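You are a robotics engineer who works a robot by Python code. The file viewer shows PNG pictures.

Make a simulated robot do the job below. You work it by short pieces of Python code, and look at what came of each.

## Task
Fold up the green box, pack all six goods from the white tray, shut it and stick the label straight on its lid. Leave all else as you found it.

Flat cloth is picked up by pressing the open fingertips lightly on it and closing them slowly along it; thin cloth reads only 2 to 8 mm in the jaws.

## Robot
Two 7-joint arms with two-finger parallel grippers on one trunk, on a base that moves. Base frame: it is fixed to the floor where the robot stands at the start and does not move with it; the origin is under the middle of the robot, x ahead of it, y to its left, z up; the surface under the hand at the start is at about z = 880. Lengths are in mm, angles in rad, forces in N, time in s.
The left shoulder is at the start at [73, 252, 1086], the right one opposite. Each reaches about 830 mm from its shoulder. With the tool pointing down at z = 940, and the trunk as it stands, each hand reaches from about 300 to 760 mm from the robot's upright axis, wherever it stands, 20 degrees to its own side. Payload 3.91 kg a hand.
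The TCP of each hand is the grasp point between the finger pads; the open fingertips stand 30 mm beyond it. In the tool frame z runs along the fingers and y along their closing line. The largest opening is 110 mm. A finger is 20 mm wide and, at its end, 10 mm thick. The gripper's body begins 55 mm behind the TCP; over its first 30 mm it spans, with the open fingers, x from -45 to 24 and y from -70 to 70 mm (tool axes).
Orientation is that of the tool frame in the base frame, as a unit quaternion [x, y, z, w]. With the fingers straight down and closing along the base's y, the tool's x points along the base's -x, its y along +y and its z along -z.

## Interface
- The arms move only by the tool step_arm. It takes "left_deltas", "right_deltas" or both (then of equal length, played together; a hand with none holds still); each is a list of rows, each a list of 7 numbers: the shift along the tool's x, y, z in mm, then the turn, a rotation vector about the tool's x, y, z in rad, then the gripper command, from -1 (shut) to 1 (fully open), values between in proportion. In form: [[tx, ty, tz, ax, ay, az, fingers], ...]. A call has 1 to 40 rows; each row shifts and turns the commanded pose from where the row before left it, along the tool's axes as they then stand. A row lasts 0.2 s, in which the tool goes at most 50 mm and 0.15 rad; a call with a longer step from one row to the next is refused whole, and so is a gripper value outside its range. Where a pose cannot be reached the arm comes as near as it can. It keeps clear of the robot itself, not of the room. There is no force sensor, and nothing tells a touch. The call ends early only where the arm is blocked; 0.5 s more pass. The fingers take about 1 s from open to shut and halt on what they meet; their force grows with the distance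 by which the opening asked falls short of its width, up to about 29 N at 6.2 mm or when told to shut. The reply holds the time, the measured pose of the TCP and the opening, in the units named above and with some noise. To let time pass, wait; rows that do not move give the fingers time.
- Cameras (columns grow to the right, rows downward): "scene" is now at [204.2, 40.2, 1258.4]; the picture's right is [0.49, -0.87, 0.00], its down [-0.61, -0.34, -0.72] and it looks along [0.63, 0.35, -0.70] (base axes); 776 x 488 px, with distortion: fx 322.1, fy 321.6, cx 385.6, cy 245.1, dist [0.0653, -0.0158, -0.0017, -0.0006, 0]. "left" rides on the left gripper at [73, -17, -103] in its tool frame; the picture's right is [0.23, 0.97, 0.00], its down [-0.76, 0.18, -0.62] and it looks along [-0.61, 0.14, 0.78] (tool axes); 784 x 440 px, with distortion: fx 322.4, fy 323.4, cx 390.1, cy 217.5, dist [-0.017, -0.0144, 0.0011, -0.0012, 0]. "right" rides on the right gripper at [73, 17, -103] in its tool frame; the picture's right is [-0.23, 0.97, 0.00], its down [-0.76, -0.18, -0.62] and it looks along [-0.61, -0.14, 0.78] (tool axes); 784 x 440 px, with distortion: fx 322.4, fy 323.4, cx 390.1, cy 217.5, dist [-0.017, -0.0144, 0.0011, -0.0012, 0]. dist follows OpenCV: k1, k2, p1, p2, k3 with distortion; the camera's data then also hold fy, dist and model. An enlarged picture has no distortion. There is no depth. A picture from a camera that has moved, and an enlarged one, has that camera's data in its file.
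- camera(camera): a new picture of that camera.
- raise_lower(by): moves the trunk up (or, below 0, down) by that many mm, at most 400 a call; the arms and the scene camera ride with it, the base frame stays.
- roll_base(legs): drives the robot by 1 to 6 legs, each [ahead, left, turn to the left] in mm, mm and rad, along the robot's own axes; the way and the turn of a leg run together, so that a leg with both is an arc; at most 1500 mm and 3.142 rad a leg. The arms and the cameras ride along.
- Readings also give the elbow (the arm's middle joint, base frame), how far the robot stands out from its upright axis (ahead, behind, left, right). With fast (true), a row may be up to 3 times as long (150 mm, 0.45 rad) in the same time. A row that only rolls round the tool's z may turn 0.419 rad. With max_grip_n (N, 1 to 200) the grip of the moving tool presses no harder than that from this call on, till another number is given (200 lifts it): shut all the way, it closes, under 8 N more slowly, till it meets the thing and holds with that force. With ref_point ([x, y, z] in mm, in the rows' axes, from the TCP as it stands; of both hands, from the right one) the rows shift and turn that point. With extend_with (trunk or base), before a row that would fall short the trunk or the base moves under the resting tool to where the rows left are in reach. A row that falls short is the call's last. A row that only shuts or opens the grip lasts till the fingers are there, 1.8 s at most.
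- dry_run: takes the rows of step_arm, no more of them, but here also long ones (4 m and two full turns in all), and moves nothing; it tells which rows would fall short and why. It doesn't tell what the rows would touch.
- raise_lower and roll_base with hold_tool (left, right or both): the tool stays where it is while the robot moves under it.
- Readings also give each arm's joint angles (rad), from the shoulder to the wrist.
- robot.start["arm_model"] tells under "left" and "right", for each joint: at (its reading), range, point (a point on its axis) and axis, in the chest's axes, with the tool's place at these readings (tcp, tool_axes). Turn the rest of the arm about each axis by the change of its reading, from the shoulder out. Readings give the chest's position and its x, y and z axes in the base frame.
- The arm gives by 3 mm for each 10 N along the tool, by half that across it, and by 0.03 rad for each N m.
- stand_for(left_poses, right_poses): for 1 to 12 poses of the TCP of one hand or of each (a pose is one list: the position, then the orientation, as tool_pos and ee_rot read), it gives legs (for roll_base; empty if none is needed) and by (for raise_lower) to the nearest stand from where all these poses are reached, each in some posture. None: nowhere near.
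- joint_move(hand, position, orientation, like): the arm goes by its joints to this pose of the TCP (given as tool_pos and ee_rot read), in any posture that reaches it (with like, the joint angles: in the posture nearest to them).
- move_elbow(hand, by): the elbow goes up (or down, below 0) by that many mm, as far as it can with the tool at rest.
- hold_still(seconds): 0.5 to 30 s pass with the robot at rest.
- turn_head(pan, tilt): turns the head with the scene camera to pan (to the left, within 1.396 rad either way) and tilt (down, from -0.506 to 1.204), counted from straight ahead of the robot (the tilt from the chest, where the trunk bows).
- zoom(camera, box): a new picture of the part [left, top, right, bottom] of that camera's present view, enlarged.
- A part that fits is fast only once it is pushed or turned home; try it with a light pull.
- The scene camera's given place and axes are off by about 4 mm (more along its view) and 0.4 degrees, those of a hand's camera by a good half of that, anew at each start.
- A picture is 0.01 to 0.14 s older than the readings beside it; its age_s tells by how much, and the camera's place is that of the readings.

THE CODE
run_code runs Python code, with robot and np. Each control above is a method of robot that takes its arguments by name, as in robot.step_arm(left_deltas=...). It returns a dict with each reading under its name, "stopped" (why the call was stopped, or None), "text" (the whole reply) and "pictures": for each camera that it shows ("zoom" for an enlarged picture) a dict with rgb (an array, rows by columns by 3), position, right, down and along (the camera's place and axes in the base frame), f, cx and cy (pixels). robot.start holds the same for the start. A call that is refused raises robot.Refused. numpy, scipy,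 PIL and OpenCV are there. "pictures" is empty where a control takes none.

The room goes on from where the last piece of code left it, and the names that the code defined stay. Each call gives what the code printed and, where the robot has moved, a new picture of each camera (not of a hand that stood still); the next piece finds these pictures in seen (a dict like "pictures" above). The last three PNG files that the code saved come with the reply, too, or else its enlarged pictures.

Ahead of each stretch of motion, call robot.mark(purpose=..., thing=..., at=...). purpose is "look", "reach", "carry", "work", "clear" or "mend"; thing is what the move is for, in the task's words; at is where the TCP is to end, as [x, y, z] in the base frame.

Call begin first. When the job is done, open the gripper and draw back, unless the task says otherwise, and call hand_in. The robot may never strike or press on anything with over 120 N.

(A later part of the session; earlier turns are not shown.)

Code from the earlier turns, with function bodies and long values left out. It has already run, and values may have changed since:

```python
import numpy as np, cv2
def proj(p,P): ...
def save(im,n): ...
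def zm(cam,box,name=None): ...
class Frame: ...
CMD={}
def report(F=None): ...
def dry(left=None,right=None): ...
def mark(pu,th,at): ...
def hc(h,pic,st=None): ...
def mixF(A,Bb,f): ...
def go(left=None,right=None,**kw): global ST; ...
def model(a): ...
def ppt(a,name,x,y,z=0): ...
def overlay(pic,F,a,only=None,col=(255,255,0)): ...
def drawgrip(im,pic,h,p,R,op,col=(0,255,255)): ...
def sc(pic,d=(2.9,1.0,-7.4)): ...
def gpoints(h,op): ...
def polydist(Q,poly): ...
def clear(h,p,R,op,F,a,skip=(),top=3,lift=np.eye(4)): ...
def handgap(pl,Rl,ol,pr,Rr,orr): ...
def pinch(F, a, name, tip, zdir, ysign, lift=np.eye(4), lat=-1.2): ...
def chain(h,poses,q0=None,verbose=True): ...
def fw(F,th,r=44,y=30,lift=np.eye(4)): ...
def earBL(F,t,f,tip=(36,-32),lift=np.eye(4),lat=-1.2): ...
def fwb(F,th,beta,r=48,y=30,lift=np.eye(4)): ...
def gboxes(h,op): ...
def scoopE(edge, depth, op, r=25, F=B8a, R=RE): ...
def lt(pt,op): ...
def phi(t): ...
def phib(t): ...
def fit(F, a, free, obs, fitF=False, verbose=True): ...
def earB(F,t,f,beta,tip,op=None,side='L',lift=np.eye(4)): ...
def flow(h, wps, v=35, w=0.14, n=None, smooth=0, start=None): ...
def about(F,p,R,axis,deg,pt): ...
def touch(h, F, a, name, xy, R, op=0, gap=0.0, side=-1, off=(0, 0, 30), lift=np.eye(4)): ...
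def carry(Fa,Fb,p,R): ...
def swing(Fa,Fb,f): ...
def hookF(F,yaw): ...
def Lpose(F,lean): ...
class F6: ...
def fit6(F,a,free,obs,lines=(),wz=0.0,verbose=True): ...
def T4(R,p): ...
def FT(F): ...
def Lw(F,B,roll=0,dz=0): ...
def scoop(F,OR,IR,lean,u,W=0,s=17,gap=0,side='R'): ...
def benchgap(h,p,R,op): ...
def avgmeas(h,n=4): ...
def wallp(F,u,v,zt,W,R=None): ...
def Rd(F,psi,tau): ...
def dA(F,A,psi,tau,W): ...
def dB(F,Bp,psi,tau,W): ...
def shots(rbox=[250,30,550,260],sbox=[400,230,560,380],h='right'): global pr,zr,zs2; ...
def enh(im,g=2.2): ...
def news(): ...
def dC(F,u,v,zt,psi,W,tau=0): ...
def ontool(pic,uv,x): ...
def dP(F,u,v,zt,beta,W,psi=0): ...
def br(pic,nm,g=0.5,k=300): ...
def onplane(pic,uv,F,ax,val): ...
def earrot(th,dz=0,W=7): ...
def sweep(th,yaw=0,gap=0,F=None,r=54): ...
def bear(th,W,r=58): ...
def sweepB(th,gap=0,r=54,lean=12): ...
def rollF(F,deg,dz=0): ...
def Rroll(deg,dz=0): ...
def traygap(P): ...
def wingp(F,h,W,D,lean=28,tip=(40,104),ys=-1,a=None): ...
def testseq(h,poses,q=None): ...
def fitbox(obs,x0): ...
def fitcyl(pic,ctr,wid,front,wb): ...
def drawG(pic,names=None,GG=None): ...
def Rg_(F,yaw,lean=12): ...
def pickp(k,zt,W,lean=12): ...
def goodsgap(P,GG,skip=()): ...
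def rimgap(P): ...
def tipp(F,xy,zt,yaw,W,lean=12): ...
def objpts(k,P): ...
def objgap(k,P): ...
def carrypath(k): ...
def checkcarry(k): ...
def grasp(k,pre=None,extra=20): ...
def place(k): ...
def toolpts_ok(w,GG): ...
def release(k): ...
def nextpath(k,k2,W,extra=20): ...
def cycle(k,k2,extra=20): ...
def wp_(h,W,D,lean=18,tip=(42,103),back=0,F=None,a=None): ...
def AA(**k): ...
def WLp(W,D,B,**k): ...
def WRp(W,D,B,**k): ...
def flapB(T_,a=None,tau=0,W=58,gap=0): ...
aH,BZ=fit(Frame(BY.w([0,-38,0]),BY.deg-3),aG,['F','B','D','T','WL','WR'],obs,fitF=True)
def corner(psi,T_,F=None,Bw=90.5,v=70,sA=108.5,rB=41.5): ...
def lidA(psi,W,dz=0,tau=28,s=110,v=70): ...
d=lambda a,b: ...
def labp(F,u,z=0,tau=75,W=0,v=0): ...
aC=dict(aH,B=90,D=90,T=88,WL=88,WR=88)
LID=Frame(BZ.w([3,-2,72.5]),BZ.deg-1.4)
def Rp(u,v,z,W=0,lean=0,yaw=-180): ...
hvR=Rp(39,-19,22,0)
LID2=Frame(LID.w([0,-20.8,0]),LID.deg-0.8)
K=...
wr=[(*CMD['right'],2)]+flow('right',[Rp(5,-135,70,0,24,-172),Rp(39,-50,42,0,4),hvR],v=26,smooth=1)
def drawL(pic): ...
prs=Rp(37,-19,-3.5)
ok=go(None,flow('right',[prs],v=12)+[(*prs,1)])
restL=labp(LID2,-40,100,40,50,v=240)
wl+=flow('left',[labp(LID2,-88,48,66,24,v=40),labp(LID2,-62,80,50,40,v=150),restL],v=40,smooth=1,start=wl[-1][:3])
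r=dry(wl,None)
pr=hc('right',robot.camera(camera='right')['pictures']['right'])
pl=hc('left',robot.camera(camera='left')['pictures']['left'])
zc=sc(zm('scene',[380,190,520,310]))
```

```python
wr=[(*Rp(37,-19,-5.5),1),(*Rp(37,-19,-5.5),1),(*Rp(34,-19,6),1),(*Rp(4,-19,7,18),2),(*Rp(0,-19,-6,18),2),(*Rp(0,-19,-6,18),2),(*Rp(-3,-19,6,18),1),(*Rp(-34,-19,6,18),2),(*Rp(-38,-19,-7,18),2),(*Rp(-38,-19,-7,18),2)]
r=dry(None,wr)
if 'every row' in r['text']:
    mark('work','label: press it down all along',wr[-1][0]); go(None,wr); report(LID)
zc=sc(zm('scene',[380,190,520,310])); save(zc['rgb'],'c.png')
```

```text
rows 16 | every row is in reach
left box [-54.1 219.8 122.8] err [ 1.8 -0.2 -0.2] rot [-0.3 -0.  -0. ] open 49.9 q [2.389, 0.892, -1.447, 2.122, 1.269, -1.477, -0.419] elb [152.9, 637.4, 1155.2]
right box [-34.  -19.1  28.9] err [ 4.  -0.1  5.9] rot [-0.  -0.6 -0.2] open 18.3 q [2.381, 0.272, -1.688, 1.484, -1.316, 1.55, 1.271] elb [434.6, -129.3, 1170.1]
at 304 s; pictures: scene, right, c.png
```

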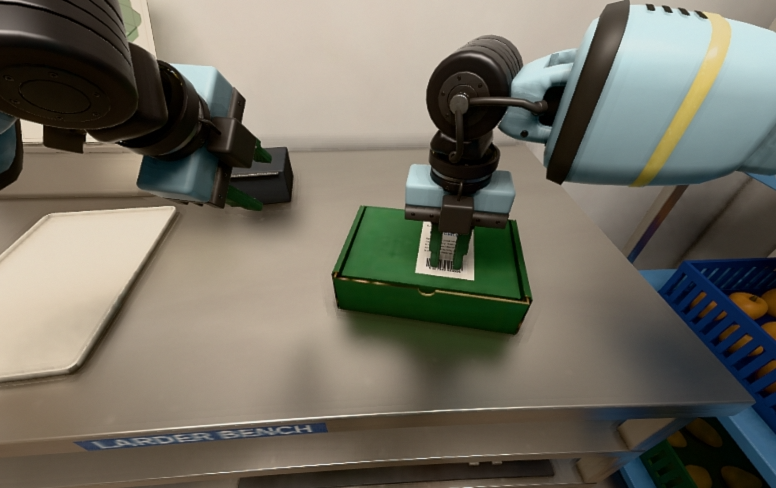

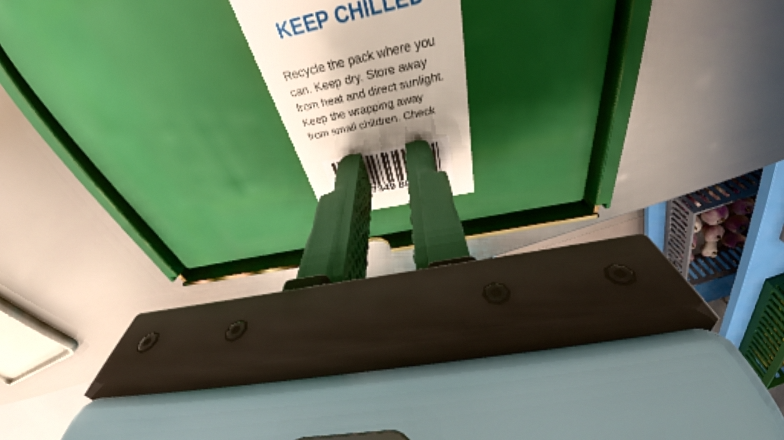

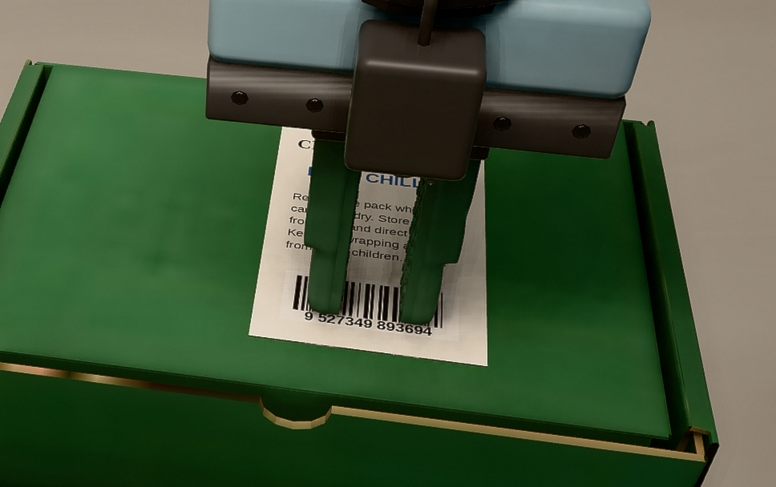

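```python
wr=flow('right',[Rp(-38,-19,40,30),Rp(-50,-120,95,70,10,-165),Rp(-65,-215,115,100,20,-150)],v=40,smooth=1)
r=dry(None,wr)
if 'every row' in r['text']:
    mark('clear','green box, finished',wr[-1][0]); go(None,wr); report(LID)
zc=sc(zm('scene',[320,190,545,345])); save(zc['rgb'],'c.png')
z1=sc(zm('scene',[405,255,490,300])); save(z1['rgb'],'a.png')
pr=hc('right',robot.camera(camera='right')['pictures']['right'])
```

```text
rows 8 | every row is in reach
left box [-53.3 221.2 121.3] err [ 2.6  1.1 -1.7] rot [-0.5  0.1 -0.1] open 49.9 q [2.391, 0.894, -1.445, 2.121, 1.271, -1.477, -0.421] elb [154.5, 634.2, 1152.3]
right box [ -72.2 -215.5  141.7] err [ 3.1 -0.5 -1.5] rot [0.1 0.1 0.1] open 99.8 q [2.623, 0.888, -1.578, 2.019, -1.429, 1.658, 0.679] elb [362.5, -328.8, 1199.1]
at 306 s; pictures: scene, right, c.png, a.png
```

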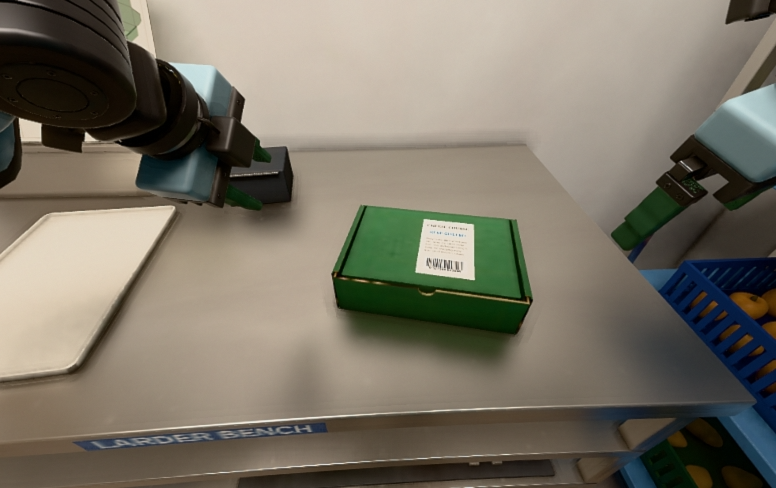

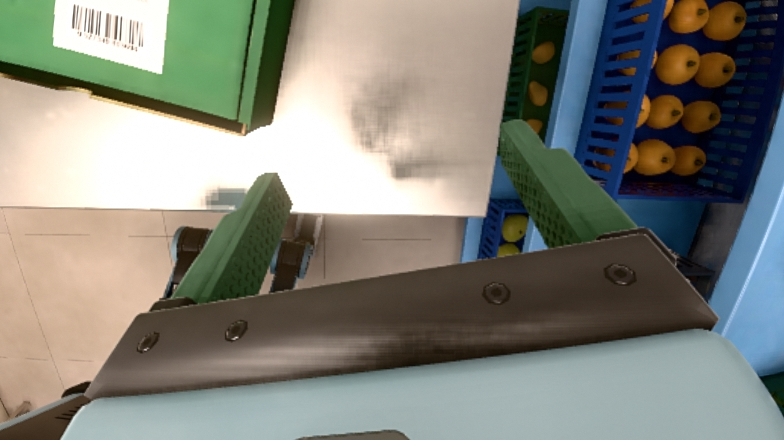

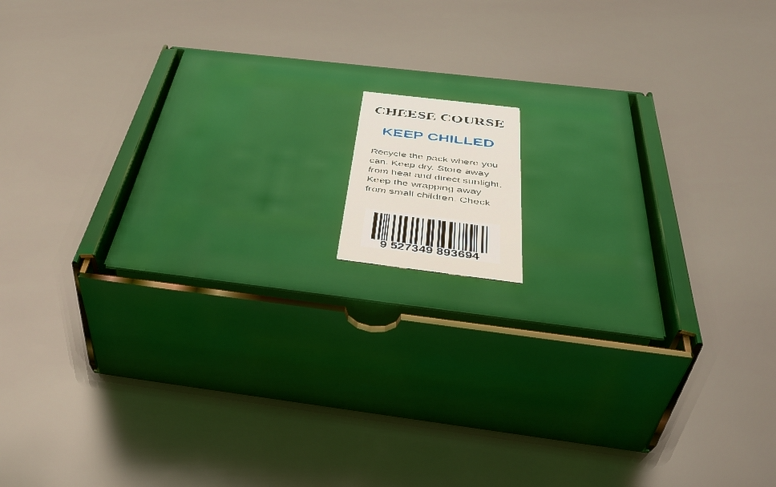

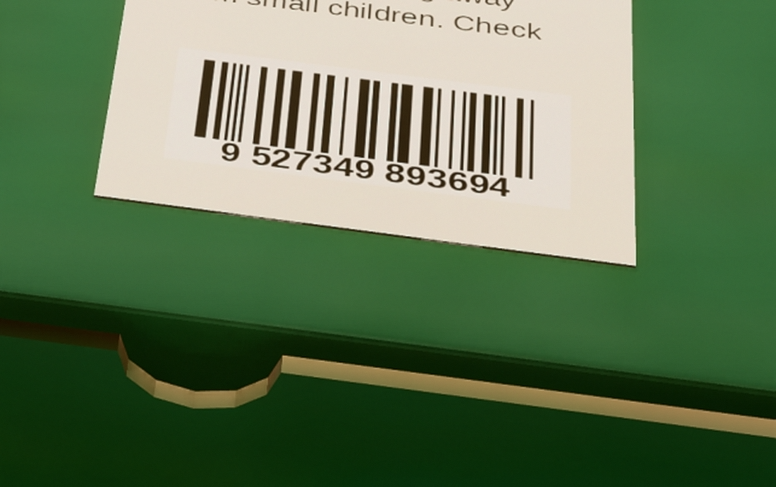

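```python
from PIL import Image
r=robot.camera(camera="scene")
img=r["pictures"]["scene"]["rgb"]
Image.fromarray(img).resize((1552,976),Image.LANCZOS).save("final_scene.png")
print(r["text"][:1500])
r2=robot.camera(camera="left")
Image.fromarray(r2["pictures"]["left"]["rgb"]).save("final_left.png")
r3=robot.camera(camera="right")
Image.fromarray(r3["pictures"]["right"]["rgb"]).save("final_right.png")
```

```text
taken
at 306 s; pictures: final_scene.png, final_left.png, final_right.png
```

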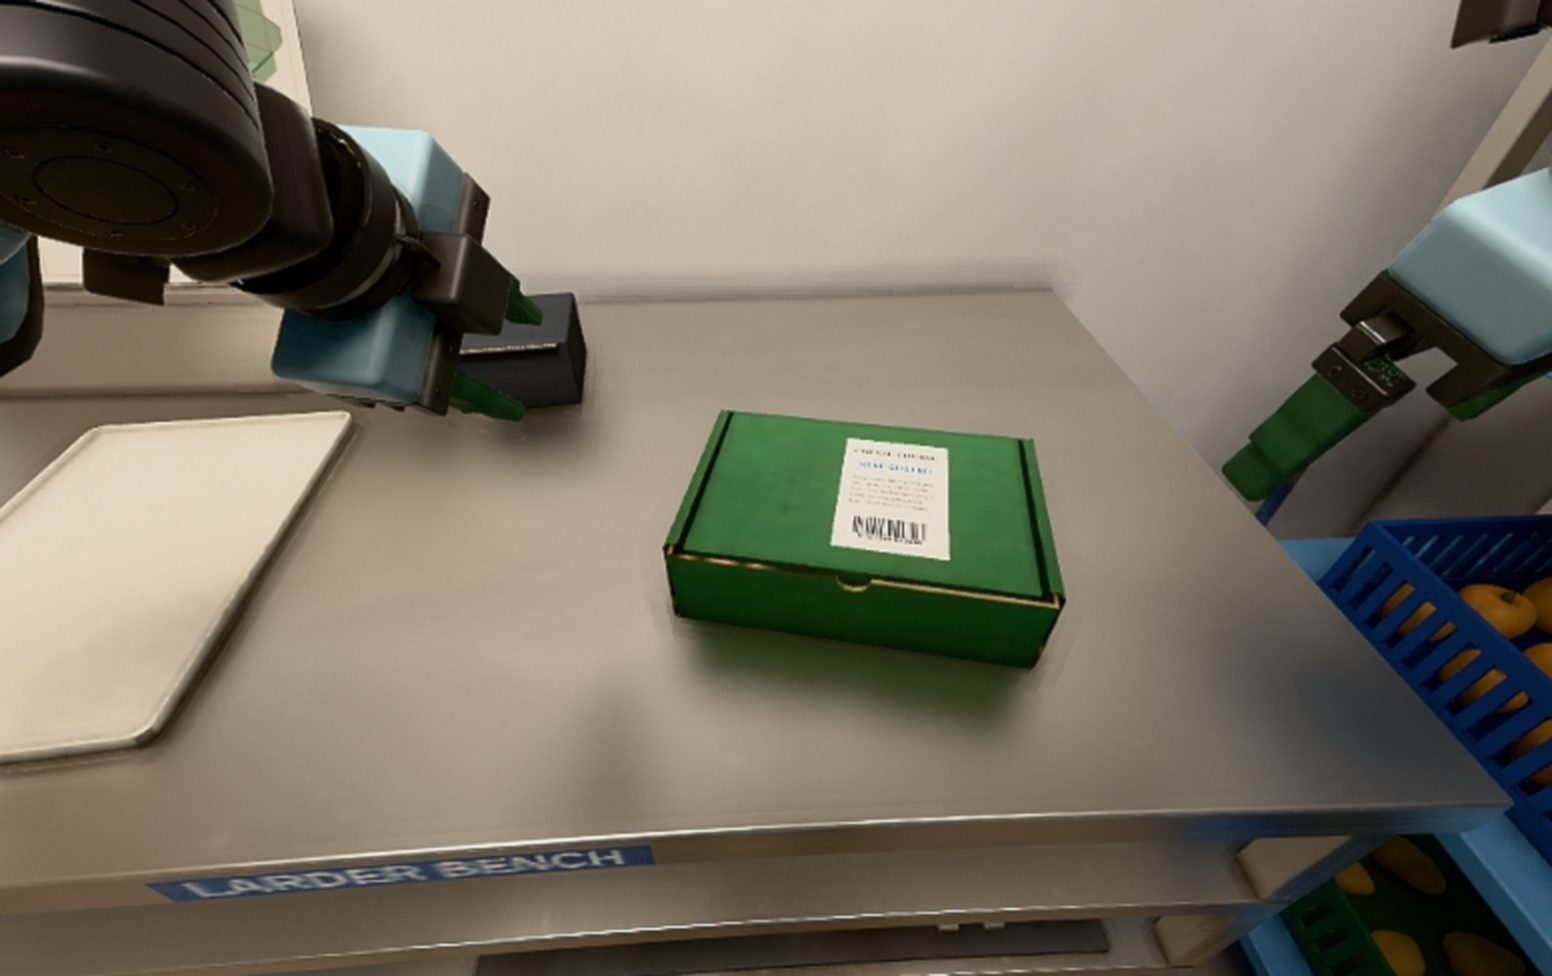

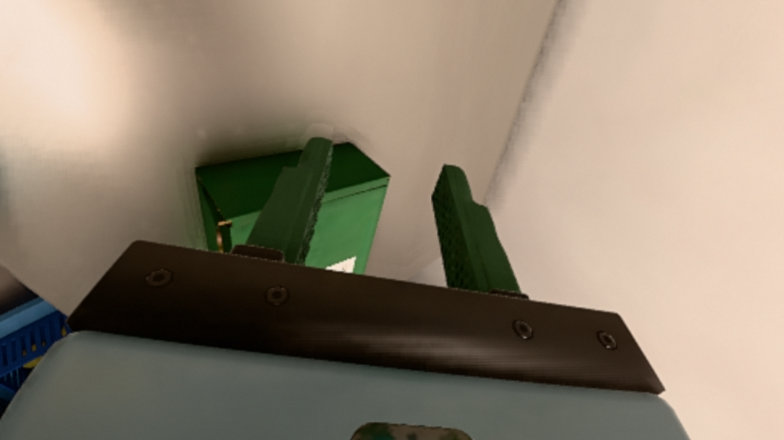

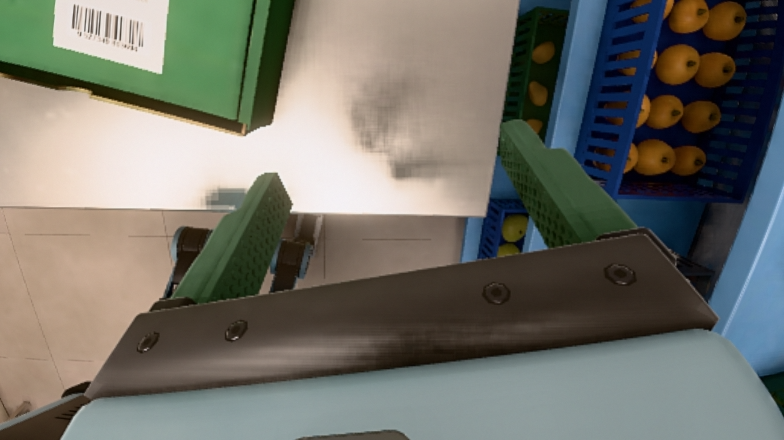

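Request:
hand_in()

```text
Handed in.
```

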